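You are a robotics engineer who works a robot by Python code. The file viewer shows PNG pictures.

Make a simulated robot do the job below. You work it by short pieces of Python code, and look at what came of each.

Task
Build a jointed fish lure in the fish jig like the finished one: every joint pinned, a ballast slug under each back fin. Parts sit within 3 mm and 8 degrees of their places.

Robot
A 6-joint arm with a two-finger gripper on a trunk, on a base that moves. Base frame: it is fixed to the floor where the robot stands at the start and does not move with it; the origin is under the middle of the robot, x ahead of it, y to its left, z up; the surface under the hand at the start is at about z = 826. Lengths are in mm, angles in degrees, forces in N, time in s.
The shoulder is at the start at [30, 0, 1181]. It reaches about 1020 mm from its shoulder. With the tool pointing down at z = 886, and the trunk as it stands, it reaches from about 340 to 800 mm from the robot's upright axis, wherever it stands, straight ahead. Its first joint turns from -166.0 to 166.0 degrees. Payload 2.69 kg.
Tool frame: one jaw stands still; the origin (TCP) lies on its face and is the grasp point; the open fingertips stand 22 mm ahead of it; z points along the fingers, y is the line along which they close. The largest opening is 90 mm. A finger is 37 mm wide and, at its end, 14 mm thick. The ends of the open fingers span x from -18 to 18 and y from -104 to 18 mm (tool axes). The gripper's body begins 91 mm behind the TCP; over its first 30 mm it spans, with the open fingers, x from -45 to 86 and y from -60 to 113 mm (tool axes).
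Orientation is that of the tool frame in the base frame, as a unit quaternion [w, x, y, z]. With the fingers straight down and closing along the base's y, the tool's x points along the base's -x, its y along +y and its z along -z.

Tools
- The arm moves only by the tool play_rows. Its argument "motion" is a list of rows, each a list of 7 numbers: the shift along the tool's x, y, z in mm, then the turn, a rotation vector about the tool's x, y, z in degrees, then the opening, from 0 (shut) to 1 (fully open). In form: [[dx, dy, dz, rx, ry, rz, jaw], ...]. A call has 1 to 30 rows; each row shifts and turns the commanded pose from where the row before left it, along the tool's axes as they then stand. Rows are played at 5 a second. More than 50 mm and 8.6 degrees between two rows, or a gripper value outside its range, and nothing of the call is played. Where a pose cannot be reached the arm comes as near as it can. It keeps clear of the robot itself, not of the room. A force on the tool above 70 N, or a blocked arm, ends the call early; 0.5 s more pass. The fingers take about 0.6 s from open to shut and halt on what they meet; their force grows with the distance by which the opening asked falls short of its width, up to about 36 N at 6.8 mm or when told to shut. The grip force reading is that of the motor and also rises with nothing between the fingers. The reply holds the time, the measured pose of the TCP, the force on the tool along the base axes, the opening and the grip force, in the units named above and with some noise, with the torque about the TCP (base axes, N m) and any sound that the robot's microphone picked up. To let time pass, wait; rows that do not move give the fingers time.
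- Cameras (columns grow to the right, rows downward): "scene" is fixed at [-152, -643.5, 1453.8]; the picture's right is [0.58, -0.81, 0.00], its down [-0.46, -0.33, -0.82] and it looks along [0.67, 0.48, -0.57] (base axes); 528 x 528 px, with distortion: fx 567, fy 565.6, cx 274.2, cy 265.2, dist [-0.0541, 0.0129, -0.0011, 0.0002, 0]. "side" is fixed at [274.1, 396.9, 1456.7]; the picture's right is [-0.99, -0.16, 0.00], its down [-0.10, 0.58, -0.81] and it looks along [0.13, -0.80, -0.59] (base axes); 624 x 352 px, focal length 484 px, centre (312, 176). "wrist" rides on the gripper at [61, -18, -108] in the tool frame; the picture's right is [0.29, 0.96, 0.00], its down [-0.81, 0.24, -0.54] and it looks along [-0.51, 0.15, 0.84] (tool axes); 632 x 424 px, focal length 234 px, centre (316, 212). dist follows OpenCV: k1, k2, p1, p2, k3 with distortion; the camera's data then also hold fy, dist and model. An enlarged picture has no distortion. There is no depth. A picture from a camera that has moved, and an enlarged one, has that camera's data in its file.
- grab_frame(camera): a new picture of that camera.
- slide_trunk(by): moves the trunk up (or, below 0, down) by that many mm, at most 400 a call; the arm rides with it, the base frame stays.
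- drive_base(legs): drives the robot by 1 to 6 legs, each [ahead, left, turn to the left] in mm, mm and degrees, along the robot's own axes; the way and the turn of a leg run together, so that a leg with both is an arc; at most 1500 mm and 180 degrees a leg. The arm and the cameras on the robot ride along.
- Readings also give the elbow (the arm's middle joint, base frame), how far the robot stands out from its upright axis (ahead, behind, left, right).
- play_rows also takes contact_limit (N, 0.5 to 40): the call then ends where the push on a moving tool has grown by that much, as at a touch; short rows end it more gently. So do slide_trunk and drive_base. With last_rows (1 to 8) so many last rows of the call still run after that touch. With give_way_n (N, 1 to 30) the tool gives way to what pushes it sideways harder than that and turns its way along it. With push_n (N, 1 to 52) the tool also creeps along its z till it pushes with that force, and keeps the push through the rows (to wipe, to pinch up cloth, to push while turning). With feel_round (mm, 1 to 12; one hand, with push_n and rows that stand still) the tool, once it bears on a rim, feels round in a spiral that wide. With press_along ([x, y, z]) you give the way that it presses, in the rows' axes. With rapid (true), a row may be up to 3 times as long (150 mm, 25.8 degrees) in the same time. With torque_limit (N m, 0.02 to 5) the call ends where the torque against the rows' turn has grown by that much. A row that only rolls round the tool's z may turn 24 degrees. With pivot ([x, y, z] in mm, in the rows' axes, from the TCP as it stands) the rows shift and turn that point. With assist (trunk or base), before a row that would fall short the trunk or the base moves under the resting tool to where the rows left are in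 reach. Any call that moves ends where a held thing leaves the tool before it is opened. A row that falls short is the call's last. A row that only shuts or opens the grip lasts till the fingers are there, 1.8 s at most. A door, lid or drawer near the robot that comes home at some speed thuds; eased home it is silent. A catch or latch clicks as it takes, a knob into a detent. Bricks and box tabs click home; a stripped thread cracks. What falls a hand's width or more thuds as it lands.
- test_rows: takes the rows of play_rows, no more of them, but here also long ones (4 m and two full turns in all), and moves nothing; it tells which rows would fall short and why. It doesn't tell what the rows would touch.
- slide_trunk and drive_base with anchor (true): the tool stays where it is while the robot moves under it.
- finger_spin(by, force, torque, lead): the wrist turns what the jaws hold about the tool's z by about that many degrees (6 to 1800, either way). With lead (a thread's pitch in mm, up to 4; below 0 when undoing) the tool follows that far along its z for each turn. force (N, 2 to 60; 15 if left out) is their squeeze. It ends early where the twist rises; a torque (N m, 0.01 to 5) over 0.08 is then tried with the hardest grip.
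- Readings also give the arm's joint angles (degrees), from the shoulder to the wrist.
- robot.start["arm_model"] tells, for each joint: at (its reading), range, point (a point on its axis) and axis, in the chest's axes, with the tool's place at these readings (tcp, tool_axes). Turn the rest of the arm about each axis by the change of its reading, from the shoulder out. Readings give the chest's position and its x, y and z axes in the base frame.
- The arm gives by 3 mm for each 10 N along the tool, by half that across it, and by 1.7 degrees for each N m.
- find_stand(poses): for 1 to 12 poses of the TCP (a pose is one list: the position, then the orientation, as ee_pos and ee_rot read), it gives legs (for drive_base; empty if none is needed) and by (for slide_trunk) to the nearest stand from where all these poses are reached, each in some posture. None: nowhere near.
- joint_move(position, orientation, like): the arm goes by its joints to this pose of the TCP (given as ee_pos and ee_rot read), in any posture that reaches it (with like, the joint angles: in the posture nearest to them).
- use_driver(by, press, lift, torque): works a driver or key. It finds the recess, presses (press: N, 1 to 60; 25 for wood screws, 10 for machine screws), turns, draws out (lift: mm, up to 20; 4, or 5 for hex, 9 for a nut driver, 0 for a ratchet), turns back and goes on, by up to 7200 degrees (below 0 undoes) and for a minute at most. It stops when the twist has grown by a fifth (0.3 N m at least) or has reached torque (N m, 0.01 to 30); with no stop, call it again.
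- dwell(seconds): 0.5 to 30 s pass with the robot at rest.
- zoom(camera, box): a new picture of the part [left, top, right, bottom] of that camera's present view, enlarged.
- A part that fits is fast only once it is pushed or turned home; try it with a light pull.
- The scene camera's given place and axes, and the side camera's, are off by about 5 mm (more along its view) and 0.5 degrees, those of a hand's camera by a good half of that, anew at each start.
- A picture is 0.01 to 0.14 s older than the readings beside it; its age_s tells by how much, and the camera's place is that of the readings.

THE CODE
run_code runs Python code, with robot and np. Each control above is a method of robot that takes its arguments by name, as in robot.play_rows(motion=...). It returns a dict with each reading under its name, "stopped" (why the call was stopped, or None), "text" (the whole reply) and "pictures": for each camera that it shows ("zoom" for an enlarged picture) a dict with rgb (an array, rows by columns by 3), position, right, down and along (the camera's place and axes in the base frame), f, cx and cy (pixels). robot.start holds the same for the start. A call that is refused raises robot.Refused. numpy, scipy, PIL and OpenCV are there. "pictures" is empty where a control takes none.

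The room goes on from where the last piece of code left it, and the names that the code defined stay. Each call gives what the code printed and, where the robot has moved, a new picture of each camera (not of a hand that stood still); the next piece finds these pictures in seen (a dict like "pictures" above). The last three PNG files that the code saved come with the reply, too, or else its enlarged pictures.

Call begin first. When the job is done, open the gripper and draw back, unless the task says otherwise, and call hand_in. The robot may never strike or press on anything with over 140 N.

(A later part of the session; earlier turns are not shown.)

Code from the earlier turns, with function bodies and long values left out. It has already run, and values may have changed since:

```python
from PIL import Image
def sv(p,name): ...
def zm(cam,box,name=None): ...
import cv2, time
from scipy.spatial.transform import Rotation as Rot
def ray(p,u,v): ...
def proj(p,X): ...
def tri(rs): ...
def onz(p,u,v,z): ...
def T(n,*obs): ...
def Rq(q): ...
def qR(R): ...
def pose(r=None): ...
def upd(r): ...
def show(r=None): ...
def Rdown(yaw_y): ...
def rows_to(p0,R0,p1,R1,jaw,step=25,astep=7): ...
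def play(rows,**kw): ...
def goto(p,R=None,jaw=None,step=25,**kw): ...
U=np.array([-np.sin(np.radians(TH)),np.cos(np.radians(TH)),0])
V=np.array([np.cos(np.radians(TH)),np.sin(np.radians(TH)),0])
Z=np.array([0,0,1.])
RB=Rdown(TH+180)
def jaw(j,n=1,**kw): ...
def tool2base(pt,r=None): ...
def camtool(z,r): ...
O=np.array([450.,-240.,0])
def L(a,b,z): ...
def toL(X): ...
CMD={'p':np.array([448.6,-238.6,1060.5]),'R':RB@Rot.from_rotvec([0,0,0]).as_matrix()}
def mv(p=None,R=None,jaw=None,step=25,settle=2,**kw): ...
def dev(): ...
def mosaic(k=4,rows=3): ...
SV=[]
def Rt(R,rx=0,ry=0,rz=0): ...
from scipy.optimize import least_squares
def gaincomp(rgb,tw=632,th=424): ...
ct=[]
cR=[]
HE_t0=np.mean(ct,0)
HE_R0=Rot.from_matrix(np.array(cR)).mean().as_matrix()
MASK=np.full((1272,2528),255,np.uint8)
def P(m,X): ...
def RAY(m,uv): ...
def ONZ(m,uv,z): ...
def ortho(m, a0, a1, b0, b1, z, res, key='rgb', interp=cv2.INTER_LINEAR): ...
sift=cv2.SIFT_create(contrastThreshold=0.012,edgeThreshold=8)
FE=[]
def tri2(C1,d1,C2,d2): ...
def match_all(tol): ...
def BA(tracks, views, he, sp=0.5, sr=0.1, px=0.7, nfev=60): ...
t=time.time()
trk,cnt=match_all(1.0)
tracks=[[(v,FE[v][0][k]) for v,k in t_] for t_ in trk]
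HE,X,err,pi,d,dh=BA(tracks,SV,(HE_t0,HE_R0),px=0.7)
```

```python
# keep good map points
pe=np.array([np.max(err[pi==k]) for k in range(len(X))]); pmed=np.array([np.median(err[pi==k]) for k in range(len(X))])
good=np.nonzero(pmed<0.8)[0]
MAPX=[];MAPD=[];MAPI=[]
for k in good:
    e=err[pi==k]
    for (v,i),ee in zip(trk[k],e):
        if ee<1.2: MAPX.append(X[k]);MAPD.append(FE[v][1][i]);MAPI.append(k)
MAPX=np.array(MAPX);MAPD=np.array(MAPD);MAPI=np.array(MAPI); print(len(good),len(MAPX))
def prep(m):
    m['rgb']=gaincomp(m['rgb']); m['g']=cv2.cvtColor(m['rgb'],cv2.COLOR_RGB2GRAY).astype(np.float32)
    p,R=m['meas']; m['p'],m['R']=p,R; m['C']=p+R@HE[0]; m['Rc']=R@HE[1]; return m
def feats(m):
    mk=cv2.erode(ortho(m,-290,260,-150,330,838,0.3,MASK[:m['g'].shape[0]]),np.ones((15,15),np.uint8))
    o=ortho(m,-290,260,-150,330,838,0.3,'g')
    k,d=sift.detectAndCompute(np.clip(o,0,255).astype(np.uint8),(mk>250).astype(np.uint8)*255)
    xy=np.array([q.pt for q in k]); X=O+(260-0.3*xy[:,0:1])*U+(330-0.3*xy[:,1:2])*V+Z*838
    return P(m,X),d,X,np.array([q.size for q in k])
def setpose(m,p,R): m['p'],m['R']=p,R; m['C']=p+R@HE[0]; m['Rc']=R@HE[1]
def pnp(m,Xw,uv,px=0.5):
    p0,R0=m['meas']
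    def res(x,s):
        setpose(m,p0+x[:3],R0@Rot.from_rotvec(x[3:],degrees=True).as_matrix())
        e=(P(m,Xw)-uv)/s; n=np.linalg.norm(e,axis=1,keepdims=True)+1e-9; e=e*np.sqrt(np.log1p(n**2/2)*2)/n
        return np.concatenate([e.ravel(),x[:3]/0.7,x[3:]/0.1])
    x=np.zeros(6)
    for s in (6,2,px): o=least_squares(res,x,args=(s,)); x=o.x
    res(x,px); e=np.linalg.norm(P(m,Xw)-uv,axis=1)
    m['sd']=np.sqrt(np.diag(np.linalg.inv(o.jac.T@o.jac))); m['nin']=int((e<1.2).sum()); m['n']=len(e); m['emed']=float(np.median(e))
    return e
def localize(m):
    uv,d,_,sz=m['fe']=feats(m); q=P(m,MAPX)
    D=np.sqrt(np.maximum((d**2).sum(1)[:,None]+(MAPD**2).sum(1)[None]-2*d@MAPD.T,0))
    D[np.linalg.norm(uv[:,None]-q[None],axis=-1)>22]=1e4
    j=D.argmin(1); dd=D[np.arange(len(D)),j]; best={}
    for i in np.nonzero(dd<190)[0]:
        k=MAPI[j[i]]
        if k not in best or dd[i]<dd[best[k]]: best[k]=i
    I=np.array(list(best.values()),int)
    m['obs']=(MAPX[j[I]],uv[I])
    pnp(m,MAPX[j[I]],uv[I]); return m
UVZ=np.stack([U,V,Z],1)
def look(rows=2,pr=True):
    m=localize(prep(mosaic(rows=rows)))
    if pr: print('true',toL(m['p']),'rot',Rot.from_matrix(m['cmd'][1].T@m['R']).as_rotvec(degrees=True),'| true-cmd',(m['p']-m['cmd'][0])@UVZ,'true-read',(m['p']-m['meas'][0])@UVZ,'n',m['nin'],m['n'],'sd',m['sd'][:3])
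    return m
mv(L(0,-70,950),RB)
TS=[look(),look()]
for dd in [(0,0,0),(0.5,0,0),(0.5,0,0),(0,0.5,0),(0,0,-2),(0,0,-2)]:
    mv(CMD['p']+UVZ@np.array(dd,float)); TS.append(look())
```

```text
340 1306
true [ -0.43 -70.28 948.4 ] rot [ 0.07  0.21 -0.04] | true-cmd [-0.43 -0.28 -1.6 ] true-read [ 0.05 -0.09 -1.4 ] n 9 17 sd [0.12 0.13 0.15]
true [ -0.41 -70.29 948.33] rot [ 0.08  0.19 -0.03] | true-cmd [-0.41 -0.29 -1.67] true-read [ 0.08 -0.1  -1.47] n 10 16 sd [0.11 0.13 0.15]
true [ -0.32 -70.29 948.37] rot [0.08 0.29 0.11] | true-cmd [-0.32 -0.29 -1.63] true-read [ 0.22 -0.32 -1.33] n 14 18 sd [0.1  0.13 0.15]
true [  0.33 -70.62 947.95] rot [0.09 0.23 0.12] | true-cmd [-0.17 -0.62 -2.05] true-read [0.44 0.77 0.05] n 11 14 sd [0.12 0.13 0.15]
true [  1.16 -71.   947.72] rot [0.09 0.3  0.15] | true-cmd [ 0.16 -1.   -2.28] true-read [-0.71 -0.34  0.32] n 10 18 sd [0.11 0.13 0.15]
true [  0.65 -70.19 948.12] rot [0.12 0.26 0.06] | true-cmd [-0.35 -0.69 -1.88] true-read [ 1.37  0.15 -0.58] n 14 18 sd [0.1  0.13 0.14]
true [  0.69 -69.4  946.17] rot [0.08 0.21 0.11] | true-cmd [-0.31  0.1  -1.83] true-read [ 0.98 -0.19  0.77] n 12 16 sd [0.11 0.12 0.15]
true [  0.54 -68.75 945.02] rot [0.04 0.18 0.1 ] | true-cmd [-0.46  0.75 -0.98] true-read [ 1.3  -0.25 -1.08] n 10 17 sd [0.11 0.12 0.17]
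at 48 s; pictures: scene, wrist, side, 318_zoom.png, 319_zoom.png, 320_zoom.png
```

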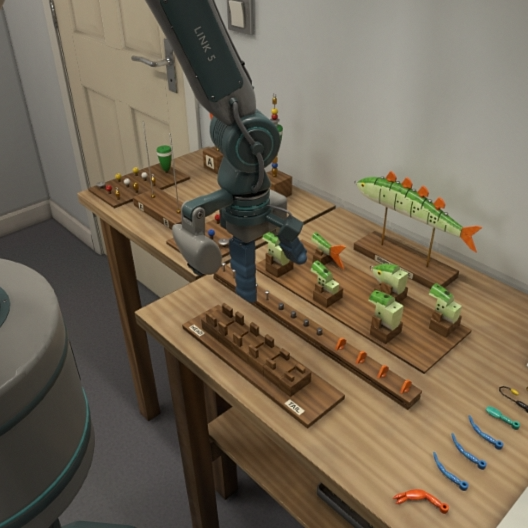

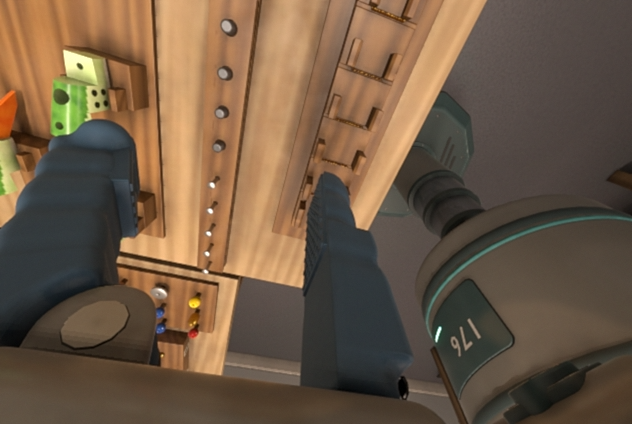

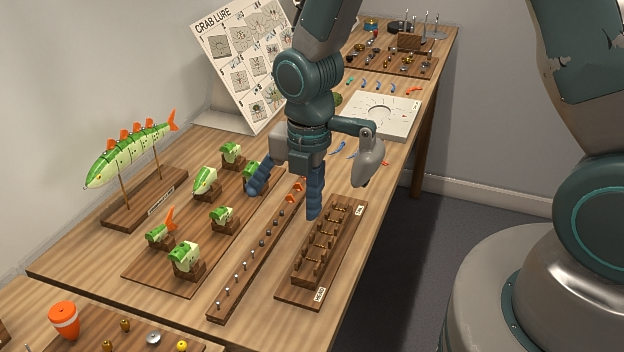

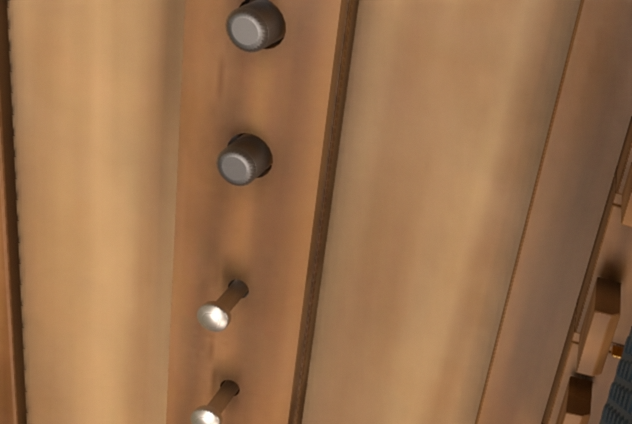

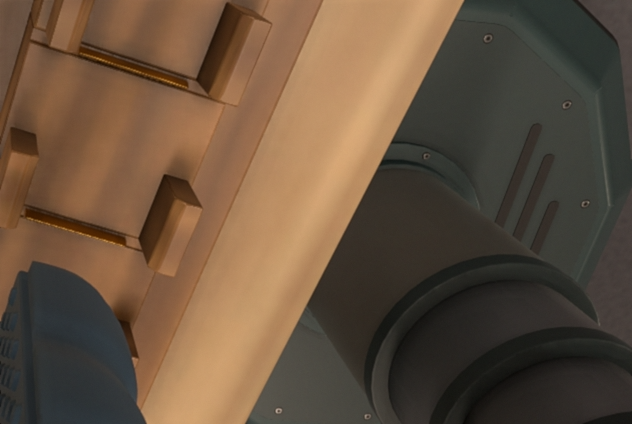

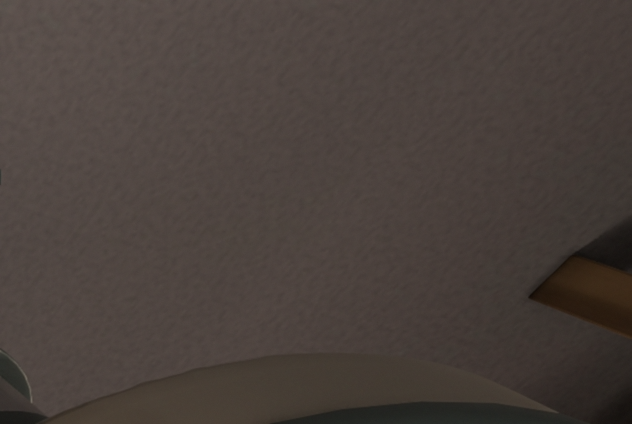

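```python
def gridview(m,a0,a1,b0,b1,z,res,step=10,gain=1.0):
    im=np.clip(ortho(m,a0,a1,b0,b1,z,res,interp=cv2.INTER_CUBIC).astype(float)*gain,0,255).astype(np.uint8).copy()
    for a in np.arange(np.ceil(a0/step)*step,a1+1e-6,step):
        x=int(round((a1-a)/res)); cv2.line(im,(x,0),(x,8),(255,255,255),1); cv2.putText(im,'%g'%a,(x+2,20),0,0.4,(255,255,255),1)
        for b in np.arange(np.ceil(b0/step)*step,b1+1e-6,step):
            y=int(round((b1-b)/res)); cv2.circle(im,(x,y),1,(0,255,255),-1)
    for b in np.arange(np.ceil(b0/step)*step,b1+1e-6,step):
        y=int(round((b1-b)/res)); cv2.line(im,(0,y),(8,y),(255,255,255),1); cv2.putText(im,'%g'%b,(10,y+4),0,0.4,(255,255,255),1)
    return im
def save(im,n): Image.fromarray(im).save(n)
save(np.vstack([gridview(SV[k],-150,140,-135,-50,850,0.16) for k in (2,3)]),'a.png')
save(np.vstack([gridview(SV[k],-150,140,-135,-50,850,0.16) for k in (4,14)]),'b.png')
XL=toL(X[good]); 
for q in XL[np.argsort(XL[:,0])]:
    if q[1]<-50: print(q,end='; ')
```

```text
[-241.17 -122.35  818.78]; [-176.01  -85.42  828.09]; [-165.01 -119.53  828.96]; [-161.26 -123.46  828.95]; [-159.77 -118.96  828.62]; [-158.26 -122.9   828.88]; [-158.26 -122.9   828.88]; [-156.28 -115.83  828.62]; [-155.77 -121.67  828.95]; [-154.53 -122.47  828.97]; [-154.53 -122.48  828.96]; [-154.42 -117.26  828.99]; [-153.52 -119.91  829.  ]; [-153.04 -124.26  828.98]; [-152.92 -115.53  828.94]; [-152.16  -70.02  827.58]; [-151.41 -122.57  828.89]; [-151.41 -122.57  828.89]; [-151.39 -117.24  829.02]; [-150.18 -124.38  828.96]; [-148.97 -116.18  828.9 ]; [-148.73 -122.66  828.93]; [-148.73 -122.66  828.93]; [-147.85 -120.86  828.95]; [-147.22 -122.06  828.97]; [-147.22 -122.06  828.97]; [-147.08 -122.18  828.92]; [-146.27 -123.73  828.98]; [-146.25 -119.66  829.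  ]; [-146.24 -119.66  829.  ]; [-146.24 -119.65  829.01]; [-146.23 -117.15  829.02]; [-146.22 -121.06  828.92]; [-145.3  -122.11  828.97]; [-145.28 -122.09  828.98]; [-144.57 -120.89  828.99]; [-144.27 -115.62  828.96]; [-143.85  -96.87  828.85]; [-143.73 -122.63  828.91]; [-143.73 -122.63  828.91]; [-142.43 -119.39  828.99]; [-142.42 -119.4   828.99]; [-142.41 -116.81  829.01]; [-142.41 -116.82  828.99]; [-141.81 -124.15  828.97]; [-141.38 -117.96  829.05]; [-140.01 -117.31  828.98]; [-139.98 -122.41  828.89]; [-139.98 -122.41  828.89]; [-138.65 -117.97  829.03]; [-137.62 -116.82  828.97]; [-137.62 -116.82  828.97]; [-120.24  -98.81  859.53]; [-110.28  -74.01  850.88]; [-108.5   -67.72  829.32]; [-108.44  -67.62  850.23]; [-108.4   -76.09  850.25]; [-108.35  -73.32  850.68]; [-108.3   -77.29  850.49]; [-106.38  -73.29  850.67]; [-102.53  -70.3   852.32]; [-74.51 -71.16 850.49]; [-72.47 -67.63 850.17]; [-72.43 -67.59 828.99]; [-72.4  -70.81 850.43]; [-67.7  -84.92 851.31]; [ -47.   -104.02  866.43]; [-43.28 -96.57 851.65]; [ -38.61 -101.69  851.38]; [-38.44 -68.92 850.91]; [-36.48 -67.51 829.45]; [-36.44 -67.68 850.1 ]; [-34.88 -66.59 849.86]; [-34.11 -67.52 850.26]; [-33.48 -68.02 849.8 ]; [-24.47 -81.32 851.26]; [-16.85 -69.   851.07]; [ -10.25 -104.86  868.68]; [ -6.61 -87.63 850.2 ]; [  -5.33 -100.03  851.92]; [ -2.25 -66.49 850.01]; [  -1.08 -102.16  852.59]; [ -0.71 -67.59 850.11]; [ -0.52 -66.33 850.06]; [  2.01 -67.44 850.59]; [  19.86 -104.09  867.95]; [ 25.5  -72.31 869.86]; [ 28.61 -97.94 851.37]; [ 32.78 -67.5  850.91]; [  33.38 -103.01  850.73]; [  33.65 -108.65  869.13]; [  33.67 -105.08  868.68]; [  34.7  -102.02  852.43]; [ 34.88 -98.49 852.38]; [ 35.63 -97.76 851.68]; [ 36.97 -66.31 850.07]; [  46.01 -109.64  850.01]; [  51.96 -104.16  868.03]; [  58.91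 -107.68  845.41]; [  85.53 -120.72  829.03]; [  86.84 -119.31  829.06]; [  86.99 -121.88  828.97]; [  88.   -123.7   829.16]; [  89.59 -121.86  828.99]; [  89.84 -119.4   829.05]; [  91.61 -117.7   829.12]; [  91.61 -117.7   829.12]; [  91.62 -121.01  829.05]; [  91.62 -121.01  829.05]; [  92.35 -120.4   829.33]; [  93.43 -119.41  829.05]; [  93.62 -116.87  829.25]; [  93.63 -116.88  829.24]; [  93.73 -121.82  828.97]; [  93.79 -121.87  828.87]; [  95.37 -123.57  829.  ]; [  95.37 -123.57  829.  ]; [  95.41 -115.36  829.08]; [  98.18 -117.38  828.7 ]; [ 141.54 -103.48  819.15]; [155.99 -95.24 818.91]; [156.11 -71.38 819.01]; [163.02 -87.28 818.82]; [179.37 -63.32 819.52]; [187.36 -94.88 819.01]; [ 197.07 -139.61  819.02]; [197.48 -69.81 818.22]; [203.03 -62.02 819.33]; [ 203.52 -130.81  818.94]; [203.68 -94.43 818.72];
at 48 s; pictures: a.png, b.png
```

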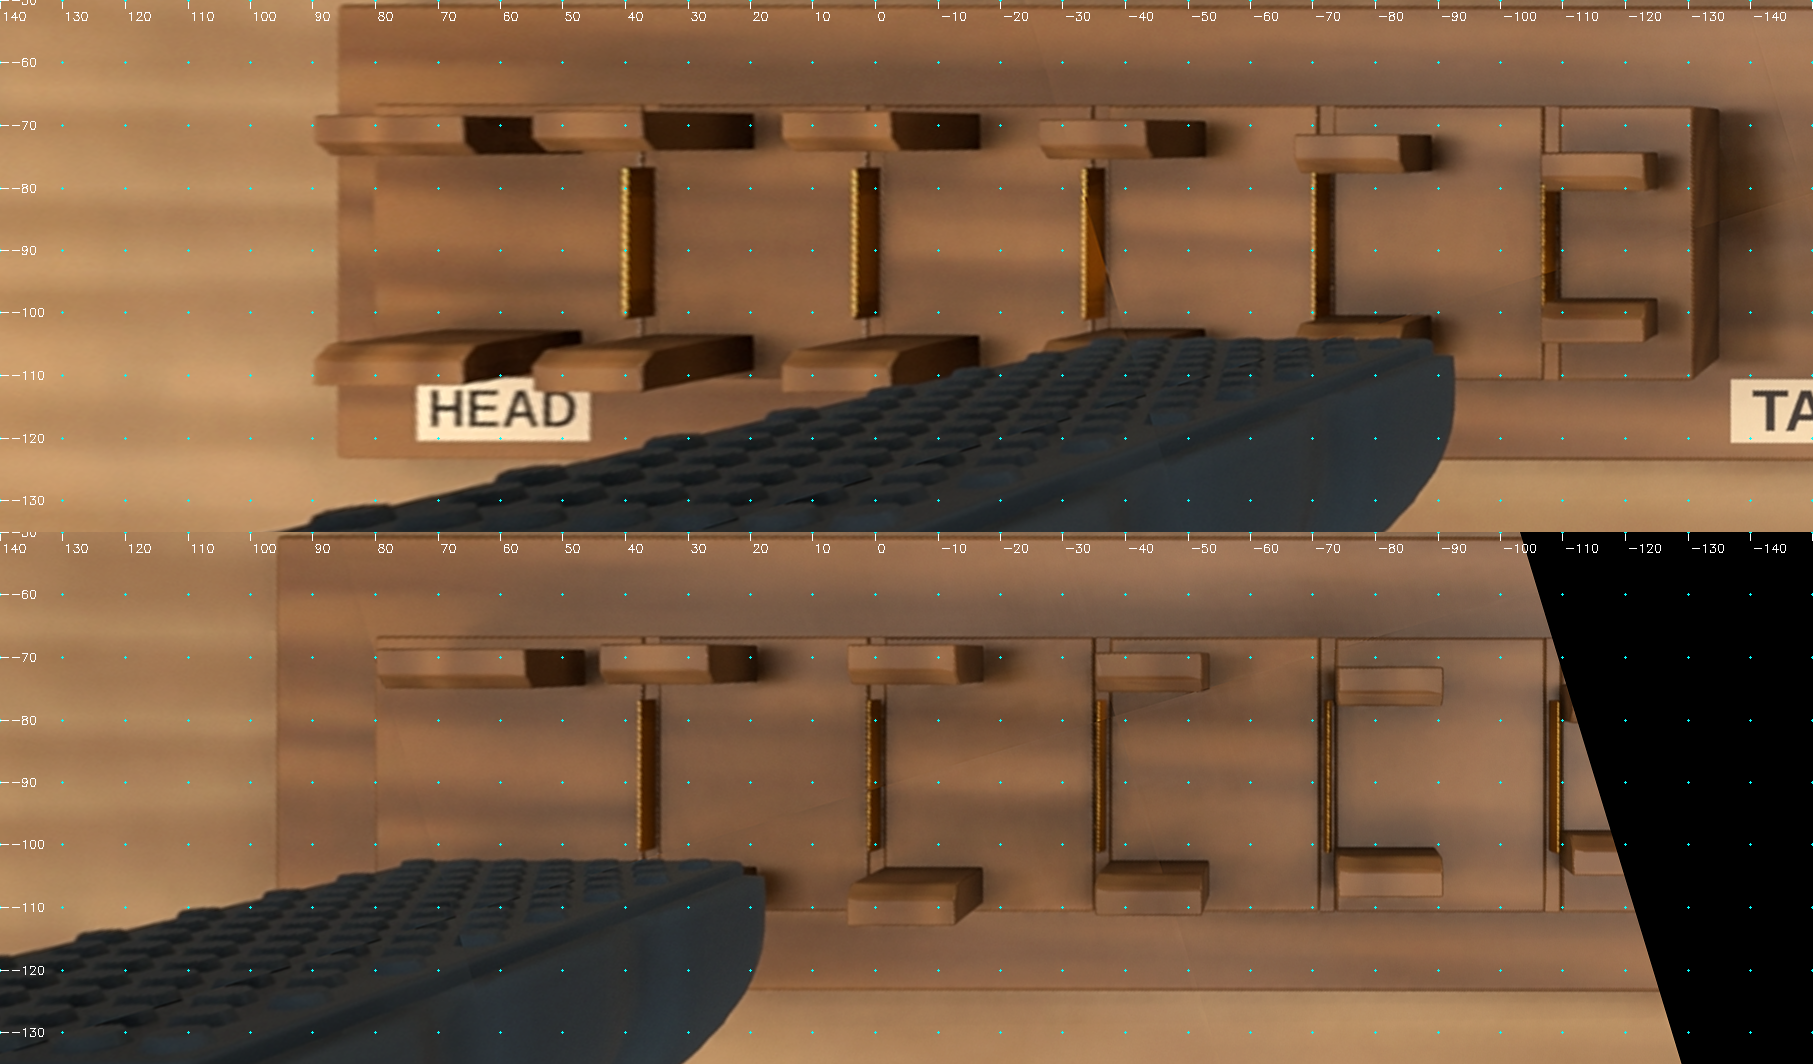

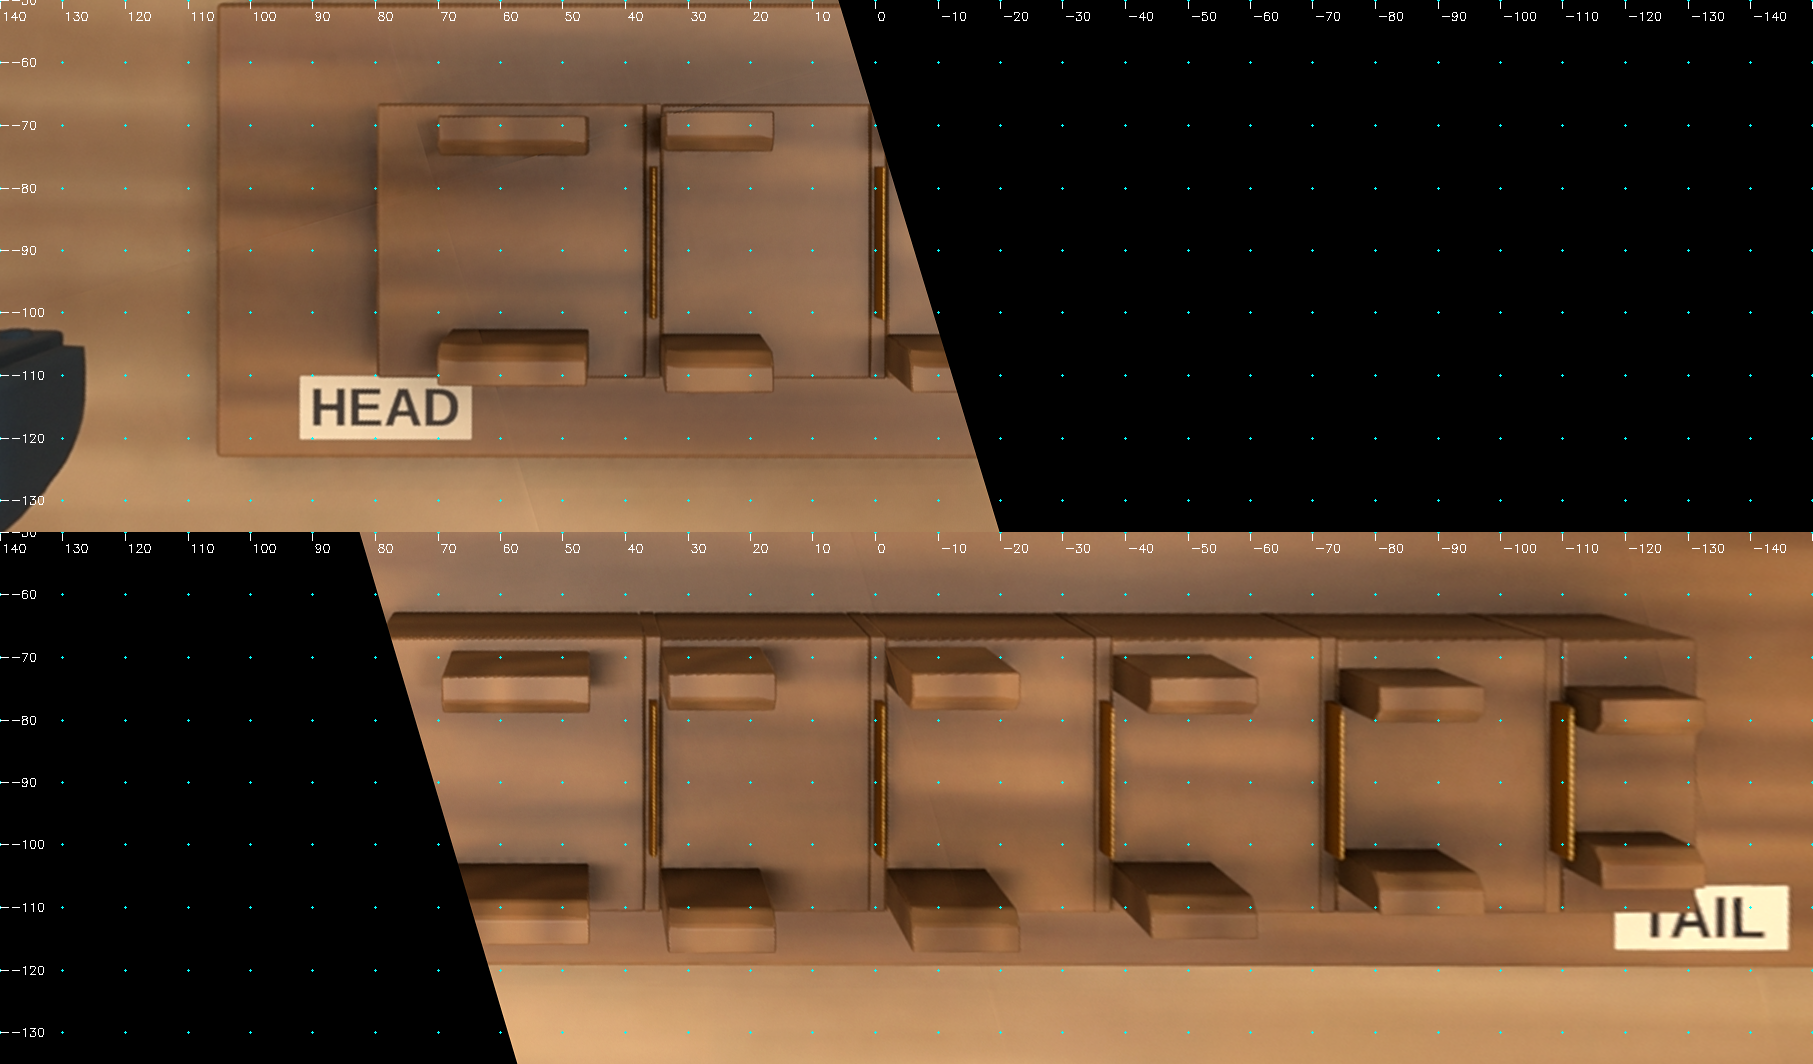

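```python
def patches(m,Xc,n,res,key='g'):
    o=(np.arange(n)-(n-1)/2)*res
    # homography-free exact projection; axis 1 = V, axis 2 = U
    c0=((Xc-m['C'])@m['Rc']).astype(np.float32); du=(U@m['Rc']).astype(np.float32); dv=(V@m['Rc']).astype(np.float32)
    off=(o[:,None,None]*dv+o[None,:,None]*du).astype(np.float32)
    c=c0[:,None,None,:]+off[None]
    zz=np.maximum(c[...,2],1)
    u=(m['cx']-0.5+m['f']*c[...,0]/zz).reshape(len(Xc),-1).astype(np.float32); v=(m['cy']-0.5+m['f']*c[...,1]/zz).reshape(len(Xc),-1).astype(np.float32)
    out=np.vstack([cv2.remap(m[key],u[i:i+30000],v[i:i+30000],cv2.INTER_LINEAR) for i in range(0,len(u),30000)])
    return out.reshape(len(Xc),n,n)
DT=cv2.distanceTransform(np.pad(MASK,1),cv2.DIST_L2,3)[1:-1,1:-1]
def visible(m,Xc,marg=22):
    q=P(m,Xc); H,W=m['g'].shape; fr=((Xc-m['C'])@m['Rc'])[:,2]>20
    ok=fr&(q[:,0]>marg)&(q[:,0]<W-marg)&(q[:,1]>marg)&(q[:,1]<H-marg)
    qi=np.clip(q,0,[W-1,H-1]).astype(int); return ok&(DT[qi[:,1],qi[:,0]]>marg)
def nrm(p):
    p=p.reshape(len(p),-1); p=p-p.mean(1,keepdims=True); return p/(np.linalg.norm(p,axis=1,keepdims=True)+1e-3)
for m in SV: m['gb']=cv2.GaussianBlur(m['g'],(0,0),0.9)
def candidates(m,cell=22,thr=2.0):
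    g=cv2.GaussianBlur(m['g'],(0,0),1.5); gx=cv2.Sobel(g,-1,1,0)/8;gy=cv2.Sobel(g,-1,0,1)/8
    a=cv2.GaussianBlur(gx*gx,(0,0),3);b=cv2.GaussianBlur(gx*gy,(0,0),3);c=cv2.GaussianBlur(gy*gy,(0,0),3)
    t=np.sqrt((a-c)**2/4+b*b); l1=(a+c)/2+t;l2=np.maximum((a+c)/2-t,0)
    s=(np.sqrt(l1)+4*np.sqrt(l2))*(np.sqrt(l1)>thr)*(DT[:g.shape[0]]>22)
    H,W=s.shape;H-=H%cell;W-=W%cell
    B=s[:H,:W].reshape(H//cell,cell,W//cell,cell).transpose(0,2,1,3).reshape(H//cell,W//cell,-1)
    k=B.argmax(2);j,i=np.nonzero(B.max(2)>0);uv=np.stack([i*cell+k[j,i]%cell,j*cell+k[j,i]//cell],1).astype(float)
    Xl=toL(ONZ(m,uv,835)); d=RAY(m,uv)
    return uv[(Xl[:,0]>-300)&(Xl[:,0]<260)&(Xl[:,1]>-160)&(Xl[:,1]<320)&(d[:,2]<-0.6)]
def sweep(m,others,zs=np.arange(816,872.1,0.5),n=15,res=0.33):
    uv=candidates(m); N=len(uv)
    Xs=np.stack([ONZ(m,uv,z) for z in zs],1); Xf=Xs.reshape(-1,3)
    ref=nrm(patches(m,Xf,n,res,'gb')); sc=[]
    for o in others:
        s=(nrm(patches(o,Xf,n,res,'gb'))*ref).sum(1); s[~visible(o,Xf)]=-1; sc.append(s.reshape(N,-1))
    sc=np.sort(np.array(sc),0)[::-1][:3].mean(0)
    k=sc.argmax(1); best=sc[np.arange(N),k]
    far=np.where(np.abs(np.arange(len(zs))[None]-k[:,None])>6,sc,-1).max(1)
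    ok=(best>0.93)&((1-far)>2.5*(1-best))&(best-far>0.06)&(k>0)&(k<len(zs)-1)
    k=np.clip(k,1,len(zs)-2);ii=np.arange(N);y0,y1,y2=sc[ii,k-1],sc[ii,k],sc[ii,k+1]
    z=zs[k]+np.clip(0.5*(y0-y2)/(y0-2*y1+y2-1e-9),-1,1)*(zs[1]-zs[0])
    d=RAY(m,uv);Xp=m['C']+d*((z-m['C'][2])/d[:,2])[:,None]
    return Xp[ok],N
t=time.time()
for k,m in enumerate(SV):
    oth=sorted([o for o in SV if o is not m],key=lambda o:np.linalg.norm(o['C']-m['C']))[:7]
    m['pts'],N=sweep(m,oth); print(k,N,len(m['pts']),round(time.time()-t))
A=toL(np.vstack([m['pts'] for m in SV]))
im=np.zeros((960,1120,3),np.uint8)
col=cv2.applyColorMap(np.clip((A[:,2]-815)/58*255,0,255).astype(np.uint8)[:,None],cv2.COLORMAP_TURBO)[:,0,::-1]
for q,c_ in zip(A,col): cv2.circle(im,(int((260-q[0])*2),int((320-q[1])*2)),2,tuple(map(int,c_)),-1)
save(im,'a.png')
h,e=np.histogram(A[:,2],np.arange(816,873,0.5)); print([(float(x),int(y)) for x,y in zip(e,h) if y>30])
```

```text
0 1539 423 28
1 1369 353 50
2 1177 297 67
3 1230 362 85
4 1022 250 101
5 1391 501 120
6 1407 483 140
7 1733 524 164
8 1553 330 186
9 1295 241 202
10 1544 360 224
11 1902 468 251
12 1813 307 276
13 2161 347 311
14 1916 481 332
[(817.0, 34), (817.5, 209), (818.0, 548), (818.5, 68), (819.0, 59), (819.5, 38), (820.0, 36), (820.5, 72), (821.0, 154), (821.5, 122), (822.0, 75), (822.5, 62), (823.0, 56), (823.5, 156), (824.0, 76), (824.5, 82), (825.0, 134), (825.5, 133), (826.0, 114), (826.5, 69), (827.0, 69), (827.5, 241), (828.0, 49), (828.5, 145), (829.0, 178), (829.5, 69), (835.5, 44), (836.0, 120), (836.5, 208), (837.0, 61), (845.0, 45), (845.5, 88), (846.0, 149), (846.5, 34), (849.5, 41), (850.0, 289), (850.5, 160), (851.0, 219), (851.5, 104), (852.0, 120), (852.5, 77), (862.5, 53), (863.0, 107), (868.0, 39), (868.5, 32), (869.5, 31)]
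at 48 s; pictures: a.png
```

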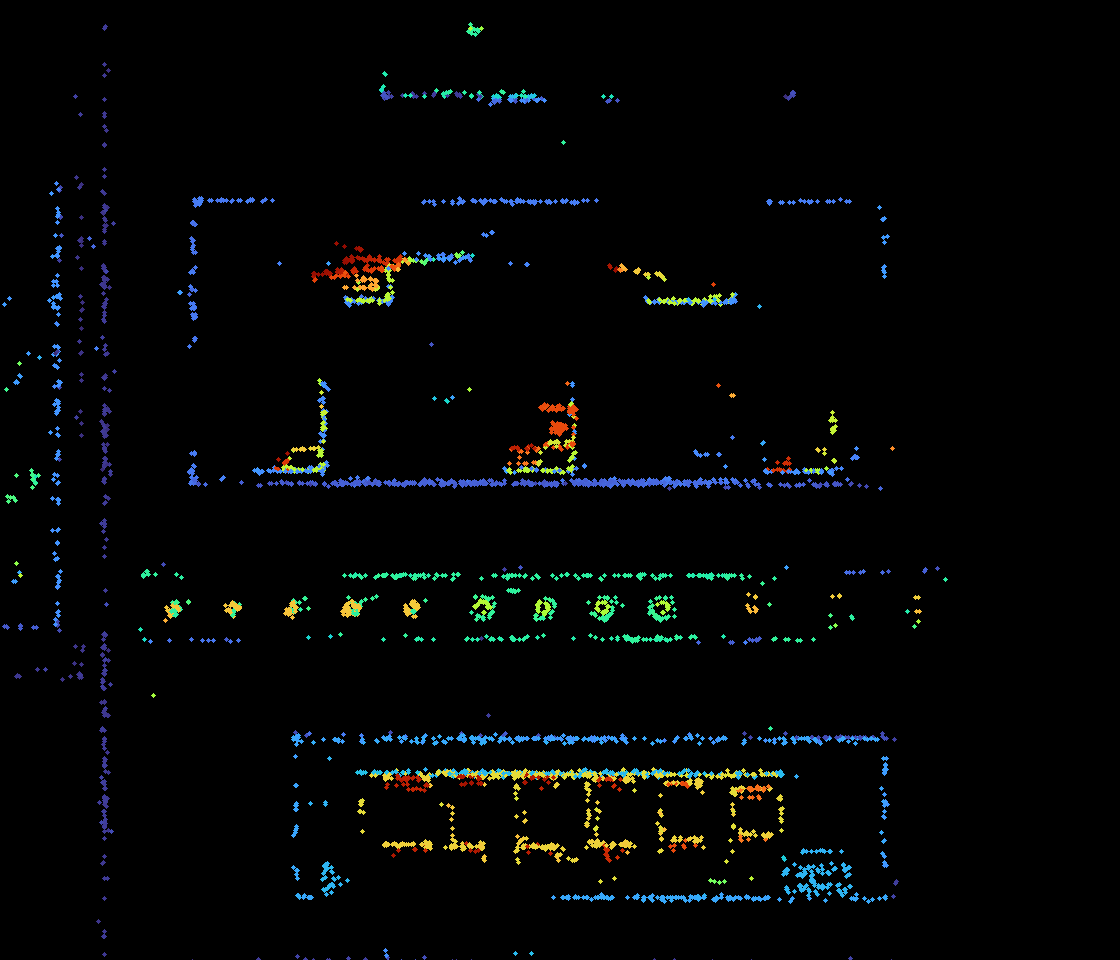

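```python
PN,PR=19,0.3
def build_map(views):
    Xs=[];Ts=[];Ds=[];Ks=[]
    for k,m in enumerate(views):
        Xp=m['pts']; l=toL(Xp)
        mov=((np.abs(l[:,1]-16.5)<13)&(l[:,2]>833)&(l[:,0]<185)&(l[:,0]>-210))|((l[:,1]>60)&(l[:,2]>847.5))|((l[:,1]>180)&(l[:,1]<205)&(l[:,0]>0)&(l[:,0]<80))
        Xp=Xp[~mov]; d=Xp-m['C']; Xs.append(Xp);Ds.append(d/np.linalg.norm(d,axis=1,keepdims=True));Ts.append(patches(m,Xp,PN,PR,'gb'));Ks.append(np.full(len(Xp),k))
    M={'X':np.vstack(Xs),'D':np.vstack(Ds),'T':np.vstack(Ts).astype(np.float32),'K':np.concatenate(Ks)}
    T_=M['T']; gy,gx=np.gradient(T_,axis=(1,2))
    Hs=np.stack([np.stack([(gx*gx).sum((1,2)),(gx*gy).sum((1,2))],-1),np.stack([(gx*gy).sum((1,2)),(gy*gy).sum((1,2))],-1)],-2)
    w,v=np.linalg.eigh(Hs); r=w[:,0]/w[:,1]; s=np.stack([np.where(r>0.12,np.sqrt(r),0),np.ones(len(r))],1)
    M['W']=s[:,:,None]*v.transpose(0,2,1)
    return M
PM=build_map(SV); print(len(PM['X']))
def ploc(m,M=None,skip=None,nmax=900,init=True):
    M=M or PM
    if 'gb' not in m: m['gb']=cv2.GaussianBlur(m['g'],(0,0),1.0)
    p0,R0=m['meas']
    if init: setpose(m,p0,R0)
    x=np.concatenate([m['p']-p0,Rot.from_matrix(R0.T@m['R']).as_rotvec(degrees=True)])
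    d=M['X']-m['C'];d/=np.linalg.norm(d,axis=1,keepdims=True); ang=np.degrees(np.arccos(np.clip((d*M['D']).sum(1),-1,1)))
    ok=visible(m,M['X'],25)&(ang<40)&(d[:,2]<-0.55)
    if skip is not None: ok&=M['K']!=skip
    I=np.nonzero(ok)[0]; I=I[np.argsort(ang[I])]
    seen_={};J=[]
    for i in I:
        key=tuple(np.round(M['X'][i]/4).astype(int))
        if seen_.get(key,0)<2: seen_[key]=seen_.get(key,0)+1;J.append(i)
    I=np.array(J[:nmax]); Xw=M['X'][I];W=M['W'][I]; wa=1/(1+(ang[I]/18)**2)**0.5
    for rad,sc_ in ((9,(0.6,0.25)),(3,(0.15,0.08)),(2,(0.08,))):
        pa=patches(m,Xw,PN+2*rad,PR,'gb'); dis=np.zeros((len(I),2));q=np.zeros(len(I))
        yy,xx=np.mgrid[-rad:rad+1,-rad:rad+1]; pen=0.004*(xx**2+yy**2)/rad
        for n_,i in enumerate(I):
            c=cv2.matchTemplate(pa[n_],M['T'][i],cv2.TM_CCOEFF_NORMED); j,k=np.unravel_index((c-pen).argmax(),c.shape); q[n_]=c[j,k]
            dis[n_]=(k-rad,j-rad)
        # one Lucas-Kanade step for the subpixel part
        Xo=Xw+dis[:,:1]*PR*U+dis[:,1:]*PR*V
        for _ in range(2):
            a_=nrm(patches(m,Xo,PN,PR,'gb')).reshape(-1,PN,PN);t_=nrm(M['T'][I]).reshape(-1,PN,PN)
            gy,gx=np.gradient((a_+t_)/2,axis=(1,2));G_=np.stack([gx.reshape(len(I),-1),gy.reshape(len(I),-1)],-1);G_=G_-G_.mean(1,keepdims=True)
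            H=G_.transpose(0,2,1)@G_;H=H+np.eye(2)*0.02*np.trace(H,axis1=1,axis2=2)[:,None,None]+1e-9*np.eye(2)
            s=np.clip(np.linalg.solve(H,G_.transpose(0,2,1)@(t_-a_).reshape(len(I),-1,1))[...,0],-0.8,0.8)
            Xo=Xo+s[:,:1]*PR*U+s[:,1:]*PR*V
        g=q>0.88; uv=P(m,Xo[g]); Xg=Xw[g];Wg=W[g];wg=wa[g]
        def e_(x):
            setpose(m,p0+x[:3],R0@Rot.from_rotvec(x[3:],degrees=True).as_matrix())
            dd=RAY(m,uv);Y=m['C']+dd*((Xg[:,2]-m['C'][2])/dd[:,2])[:,None]-Xg
            return (Wg@np.stack([Y@U,Y@V],1)[...,None])[...,0]
        def res(x,s):
            e=e_(x)/s;n=np.linalg.norm(e,axis=1,keepdims=True)+1e-9;e=e*np.sqrt(np.log1p(n**2))/n*wg[:,None]*0.6
            return np.concatenate([e.ravel(),x[:3]/0.8,x[3:]/0.12])
        for s in sc_: o=least_squares(res,x,args=(s,),max_nfev=25);x=o.x
        en=np.linalg.norm(e_(x),axis=1)
    m['sd']=np.sqrt(np.diag(np.linalg.inv(o.jac.T@o.jac)));m['nin']=int((en<0.15).sum());m['n']=len(I);m['emed']=float(np.median(en))
    return m
def rep(m): print('true',toL(m['p']),'rot',Rot.from_matrix(m['cmd'][1].T@m['R']).as_rotvec(degrees=True),'| t-cmd',(m['p']-m['cmd'][0])@UVZ,'t-read',(m['p']-m['meas'][0])@UVZ,'n',m['nin'],m['n'],'e %.3f'%m['emed'],'sd',m['sd'][:3])
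t=time.time()
for m in TS: rep(ploc(m))
print(time.time()-t)
for k,m in enumerate(SV):
    mm=dict(m); ploc(mm,skip=k); print(k,(mm['C']-m['C'])@UVZ,(mm['p']-m['p'])@UVZ,Rot.from_matrix(m['R'].T@mm['R']).as_rotvec(degrees=True),mm['nin'],mm['n'],round(mm['emed'],3))
```

```text
4645
true [ -0.51 -70.31 948.48] rot [ 0.06  0.17 -0.02] | t-cmd [-0.51 -0.31 -1.52] t-read [-0.03 -0.12 -1.32] n 568 900 e 0.050 sd [0.04 0.05 0.03]
true [ -0.51 -70.31 948.48] rot [ 0.06  0.17 -0.03] | t-cmd [-0.51 -0.31 -1.52] t-read [-0.03 -0.12 -1.32] n 567 900 e 0.050 sd [0.04 0.05 0.03]
true [ -0.48 -70.22 948.49] rot [0.05 0.18 0.12] | t-cmd [-0.48 -0.22 -1.51] t-read [ 0.06 -0.25 -1.21] n 569 900 e 0.052 sd [0.04 0.05 0.03]
true [  0.21 -70.6  948.18] rot [0.05 0.19 0.13] | t-cmd [-0.29 -0.6  -1.82] t-read [0.32 0.79 0.28] n 567 900 e 0.051 sd [0.04 0.05 0.03]
true [  0.89 -70.94 947.95] rot [0.04 0.19 0.12] | t-cmd [-0.11 -0.94 -2.05] t-read [-0.98 -0.28  0.55] n 565 900 e 0.050 sd [0.04 0.05 0.03]
true [  0.69 -70.05 948.38] rot [0.05 0.17 0.13] | t-cmd [-0.31 -0.55 -1.62] t-read [ 1.41  0.3  -0.32] n 576 900 e 0.049 sd [0.04 0.05 0.03]
true [  0.63 -69.42 946.46] rot [0.04 0.18 0.13] | t-cmd [-0.37  0.08 -1.54] t-read [ 0.91 -0.21  1.06] n 572 900 e 0.049 sd [0.04 0.05 0.03]
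true [  0.54 -68.81 945.11] rot [0.05 0.18 0.13] | t-cmd [-0.46  0.69 -0.89] t-read [ 1.29 -0.31 -0.99] n 582 900 e 0.051 sd [0.04 0.05 0.03]
21.58834671974182
0 [0.05 0.01 0.04] [0.02 0.01 0.02] [-0.    0.02  0.  ] 663 900 0.055
1 [-0.02  0.06 -0.01] [-0.01  0.03  0.01] [-0.01 -0.01 -0.01] 664 900 0.044
2 [0.12 0.13 0.15] [0.05 0.09 0.12] [-0.02  0.03 -0.01] 412 900 0.077
3 [ 0.07 -0.15 -0.07] [ 0.06 -0.06 -0.09] [0.04 0.01 0.01] 547 900 0.057
4 [ 0.33 -0.32  0.18] [ 0.17 -0.19  0.06] [0.06 0.08 0.  ] 423 766 0.061
5 [ 0.12 -0.01  0.07] [ 0.07 -0.    0.03] [ 0.01  0.03 -0.  ] 693 900 0.047
6 [-0.17 -0.1  -0.04] [-0.1  -0.07 -0.01] [ 0.01 -0.03  0.01] 444 900 0.093
7 [ 0.01  0.15 -0.15] [ 0.02  0.08 -0.13] [-0.03 -0.01 -0.01] 503 900 0.083
8 [-0.13 -0.04 -0.04] [-0.1  -0.02 -0.02] [ 0.   -0.02  0.02] 616 900 0.051
9 [-0.09  0.09 -0.02] [-0.05  0.07 -0.  ] [-0.01 -0.02  0.  ] 471 900 0.065
10 [ 0.01 -0.1  -0.01] [ 0.   -0.06 -0.01] [0.02 0.   0.01] 708 900 0.049
11 [-0.04  0.    0.02] [-0.03 -0.01  0.02] [-0.    0.   -0.01] 675 900 0.058
12 [-0.02 -0.02 -0.02] [ 0.01 -0.01 -0.01] [-0.01 -0.01 -0.  ] 654 900 0.049
13 [ 0.03 -0.02 -0.03] [ 0.02 -0.01 -0.02] [-0.   -0.01  0.01] 600 900 0.066
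14 [ 0.04 -0.05 -0.06] [ 0.01 -0.03 -0.03] [-0.01 -0.02 -0.  ] 704 900 0.046
at 48 s; pictures: none, as the robot has not moved
```

```python
def look(rows=2,pr=True):
    m=ploc(prep(mosaic(rows=rows)))
    if pr: rep(m)
    return m
side=robot.start['pictures']['side']; scene=robot.start['pictures']['scene']
pp=np.array([470,-120,1080.])
xd=pp-side['position'];xd/=np.linalg.norm(xd); zd=-Z-(-Z@xd)*xd; zd/=np.linalg.norm(zd)
Rp=np.stack([xd,np.cross(zd,xd),zd],1)
mv(L(0,-20,1050),jaw=0.4)
rows=rows_to(CMD['p'],CMD['R'],pp,Rp,0.4); print(robot.test_rows(motion=rows)['text'])
mv(pp,Rp); show()
def toolview(z,r,y0,y1,z0,z1,x=0,res=0.15):
    p,R=pose(r) if isinstance(r,dict) else r
    yy=np.arange(y0,y1,res);zz=np.arange(z0,z1,res)
    X=p+x*R[:,0]+yy[None,:,None]*R[:,1]+zz[:,None,None]*R[:,2]
    uv=(proj(z,X.reshape(-1,3))-0.5).reshape(len(zz),len(yy),2).astype(np.float32)
    im=cv2.remap(z['rgb'],uv[...,0],uv[...,1],cv2.INTER_CUBIC); im=np.clip(im*1.5,0,255).astype(np.uint8)
    for y in range(int(np.ceil(y0/10)*10),int(y1),10):
        cv2.putText(im,str(y),(int((y-y0)/res),12),0,0.4,(255,255,255))
        for z_ in range(int(np.ceil(z0/10)*10),int(z1),10):
            cv2.circle(im,(int((y-y0)/res),int((z_-z0)/res)),1,(255,0,0),-1); cv2.putText(im,str(z_),(0,int((z_-z0)/res)+4),0,0.4,(255,255,255))
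    return im
ims=[];PROF={}
for w in (30,24,17,8,4,0):
    r=mv(jaw=w/90); q=proj(side,tool2base([0,-12,-5]))[0]
    z=zm('side',[q[0]-52,q[1]-29,q[0]+52,q[1]+29]); PROF[w]=(z,r); show()
    ims.append(toolview(z,(CMD['p'],CMD['R']),-55,25,-38,30))
save(np.vstack([np.hstack(ims[:3]),np.hstack(ims[3:])]),'a.png')
```

```text
every row is in reach
t 51.6 p [ 469.5 -121.1 1078.7] z [-0.2039, 0.5246, -0.8266] yaw_y -159.27 F [0.3, 0.5, 0.2] T [-0.02, -0.01, 0.0] w 36.3 g 0.1 stop None
t 52.6 p [ 468.6 -120.2 1078.5] z [-0.2026, 0.5265, -0.8257] yaw_y -159.36 F [-0.8, -0.8, 0.1] T [0.01, 0.03, 0.04] w 30.4 g 0.0 stop None
t 53.6 p [ 469.7 -119.1 1078.5] z [-0.2039, 0.5246, -0.8266] yaw_y -159.27 F [-0.1, 1.6, 0.1] T [-0.03, 0.02, 0.0] w 24.5 g 0.1 stop None
t 54.6 p [ 469.6 -120.6 1078.2] z [-0.1997, 0.5216, -0.8295] yaw_y -159.26 F [0.4, -0.2, 0.3] T [-0.02, 0.01, -0.01] w 17.2 g 0.0 stop None
t 55.6 p [ 468.9 -119.3 1077.5] z [-0.201, 0.5229, -0.8283] yaw_y -159.31 F [-0.2, -0.3, 1.0] T [-0.01, -0.01, -0.02] w 8.7 g 0.0 stop None
t 57.0 p [ 469.3 -119.3 1077.9] z [-0.1958, 0.53, -0.8251] yaw_y -159.36 F [-0.3, 0.0, 0.9] T [0.03, -0.02, -0.01] w 3.8 g 0.1 stop None
t 57.8 p [ 468.5 -119.4 1077.7] z [-0.1958, 0.53, -0.8251] yaw_y -159.36 F [-0.2, -1.1, 0.1] T [0.01, 0.0, -0.02] w 0.0 g 27.5 stop None
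at 58 s; pictures: scene, wrist, side, a.png
```

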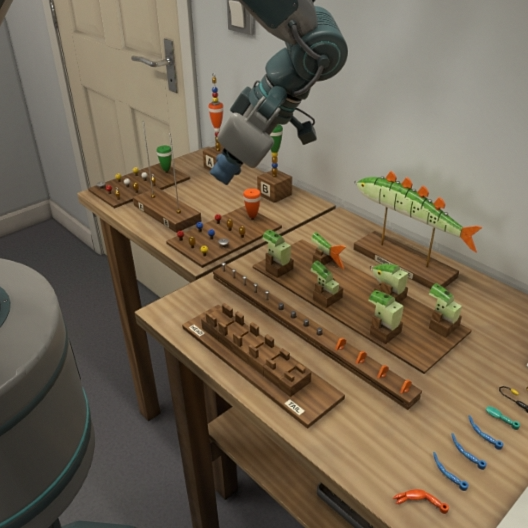

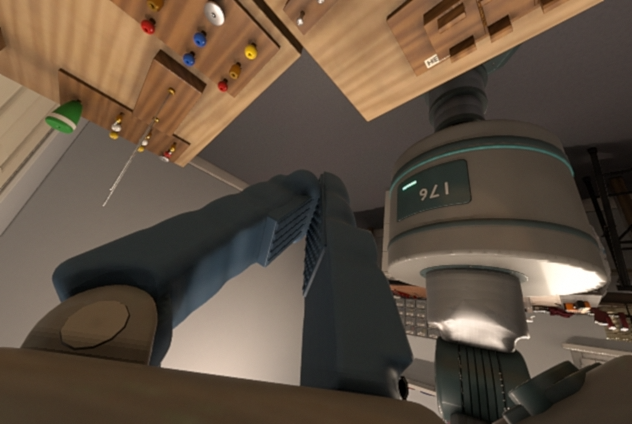

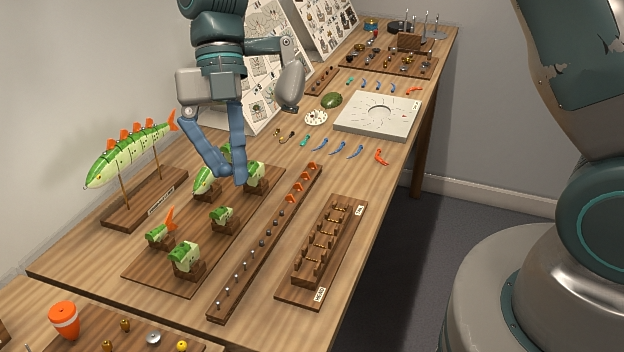

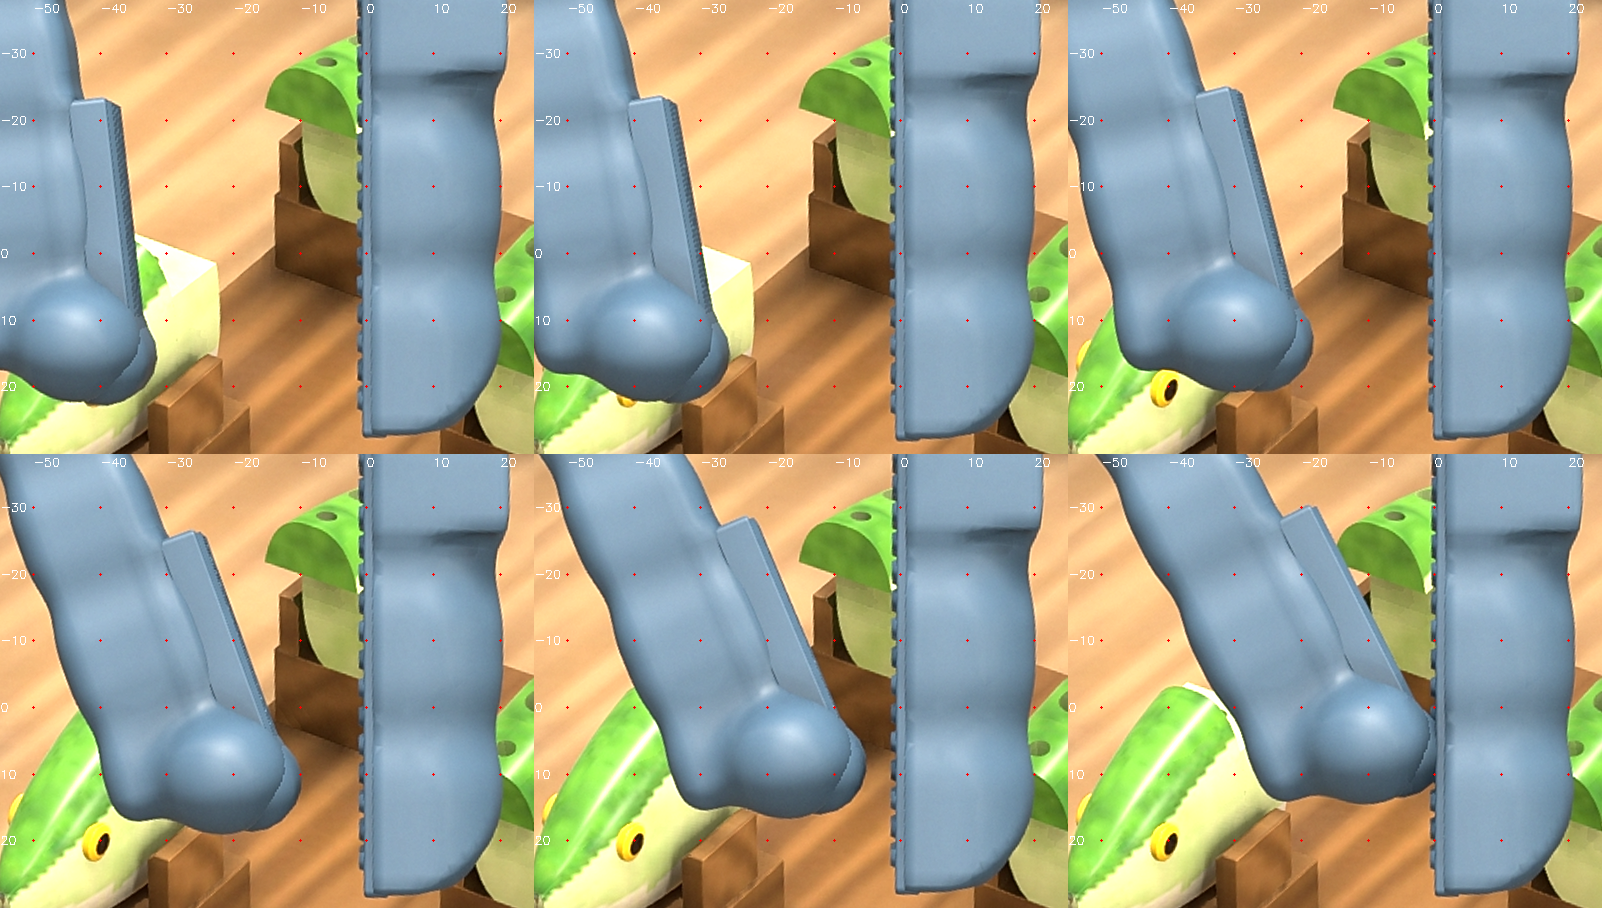

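```python
def toolim(z,pR,y0,y1,z0,z1,res):
    p,R=pR; yy=np.arange(y0,y1,res);zz=np.arange(z0,z1,res)
    X=p+yy[None,:,None]*R[:,1]+zz[:,None,None]*R[:,2]
    uv=(proj(z,X.reshape(-1,3))-0.5).reshape(len(zz),len(yy),2).astype(np.float32)
    return cv2.remap(z['rgb'],uv[...,0],uv[...,1],cv2.INTER_LINEAR),yy,zz
SIL={}
for w,(z,r) in PROF.items():
    im,yy,zz=toolim(z,(pp,Rp),-70,25,-38,32,0.1); im=im.astype(int)
    mk=(im[...,2]>im[...,0]+4)&(im[...,2]>im[...,1]-2)
    mk=cv2.morphologyEx(mk.astype(np.uint8),cv2.MORPH_CLOSE,np.ones((7,7),np.uint8))
    fx=mk[:,yy>1.5]; ztip=zz[np.nonzero(fx[:,:30].mean(1)>0.5)[0].max()]
    rows=(zz>ztip-30)&(zz<ztip-3)
    yf=[yy[np.nonzero((mk[i]==0)&(yy<3))[0].max()] for i in np.nonzero(rows)[0]]
    yface=np.percentile(yf,15) if w>0 else -1.3
    mv_=mk*(yy<yface-0.5)[None]
    n,lab,st,_=cv2.connectedComponentsWithStats(mv_.astype(np.uint8)); k=1+st[1:,4].argmax()
    c=max(cv2.findContours((lab==k).astype(np.uint8),cv2.RETR_EXTERNAL,cv2.CHAIN_APPROX_NONE)[0],key=len)[:,0]
    pts=np.stack([yy[c[:,0]]-yface,zz[c[:,1]]-ztip+22],1); SIL[w]=pts
    f=pts[pts[:,0]>pts[:,0].max()-0.25].mean(0); lo=pts[pts[:,1]>pts[:,1].max()-0.25].mean(0)
    sel=(pts[:,0]>f[0]-5)&(pts[:,1]>f[1]-2)
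    o=least_squares(lambda x:np.linalg.norm(pts[sel]-x[:2],axis=1)-x[2],[f[0]-7,f[1],7])
    print(w,r['gripper_width'],'tip',round(ztip,1),'face',round(yface,2),'foremost',f,'lowest',lo,'circle',o.x)
Rp2=Rt(Rp,rz=90)
print(robot.test_rows(motion=rows_to(CMD['p'],CMD['R'],pp,Rp2,1.0))['text'])
r=mv(pp,Rp2,jaw=0.6); q=proj(side,tool2base([0,-20,-5]))[0]
z=zm('side',[q[0]-52,q[1]-29,q[0]+52,q[1]+29])
Rv=np.stack([Rp2[:,1],-Rp2[:,0],Rp2[:,2]],1)
i1=toolview(z,(pp,Rv),-35,35,-38,32,res=0.12)
q=proj(scene,tool2base([0,-20,-5]))[0]; z2=zm('scene',[q[0]-44,q[1]-44,q[0]+44,q[1]+44],'b.png')
save(i1,'a.png')
```

```text
30 30.4 tip 26.9 face -1.4 foremost [-30.74   9.35] lowest [-38.05  17.21] circle [-39.4    9.18   8.62]
24 24.5 tip 27.4 face -1.5 foremost [-24.77   8.65] lowest [-32.64  16.42] circle [-33.07   8.58   8.26]
17 17.2 tip 27.4 face -1.0 foremost [-17.71   7.1 ] lowest [-27.38  14.77] circle [-25.46   7.19   7.76]
8 8.7 tip 27.9 face -1.1 foremost [-9.12  4.85] lowest [-20.55  12.52] circle [-16.66   4.68   7.58]
4 3.8 tip 27.3 face -1.5 foremost [-4.02  2.8 ] lowest [-15.3   10.73] circle [-11.49   2.84   7.53]
0 0.0 tip 27.9 face -1.3 foremost [-0.51  0.25] lowest [-9.05  7.99] circle [-5.31  2.2   5.33]
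every row is in reach
at 61 s; pictures: scene, wrist, side, b.png, a.png
```

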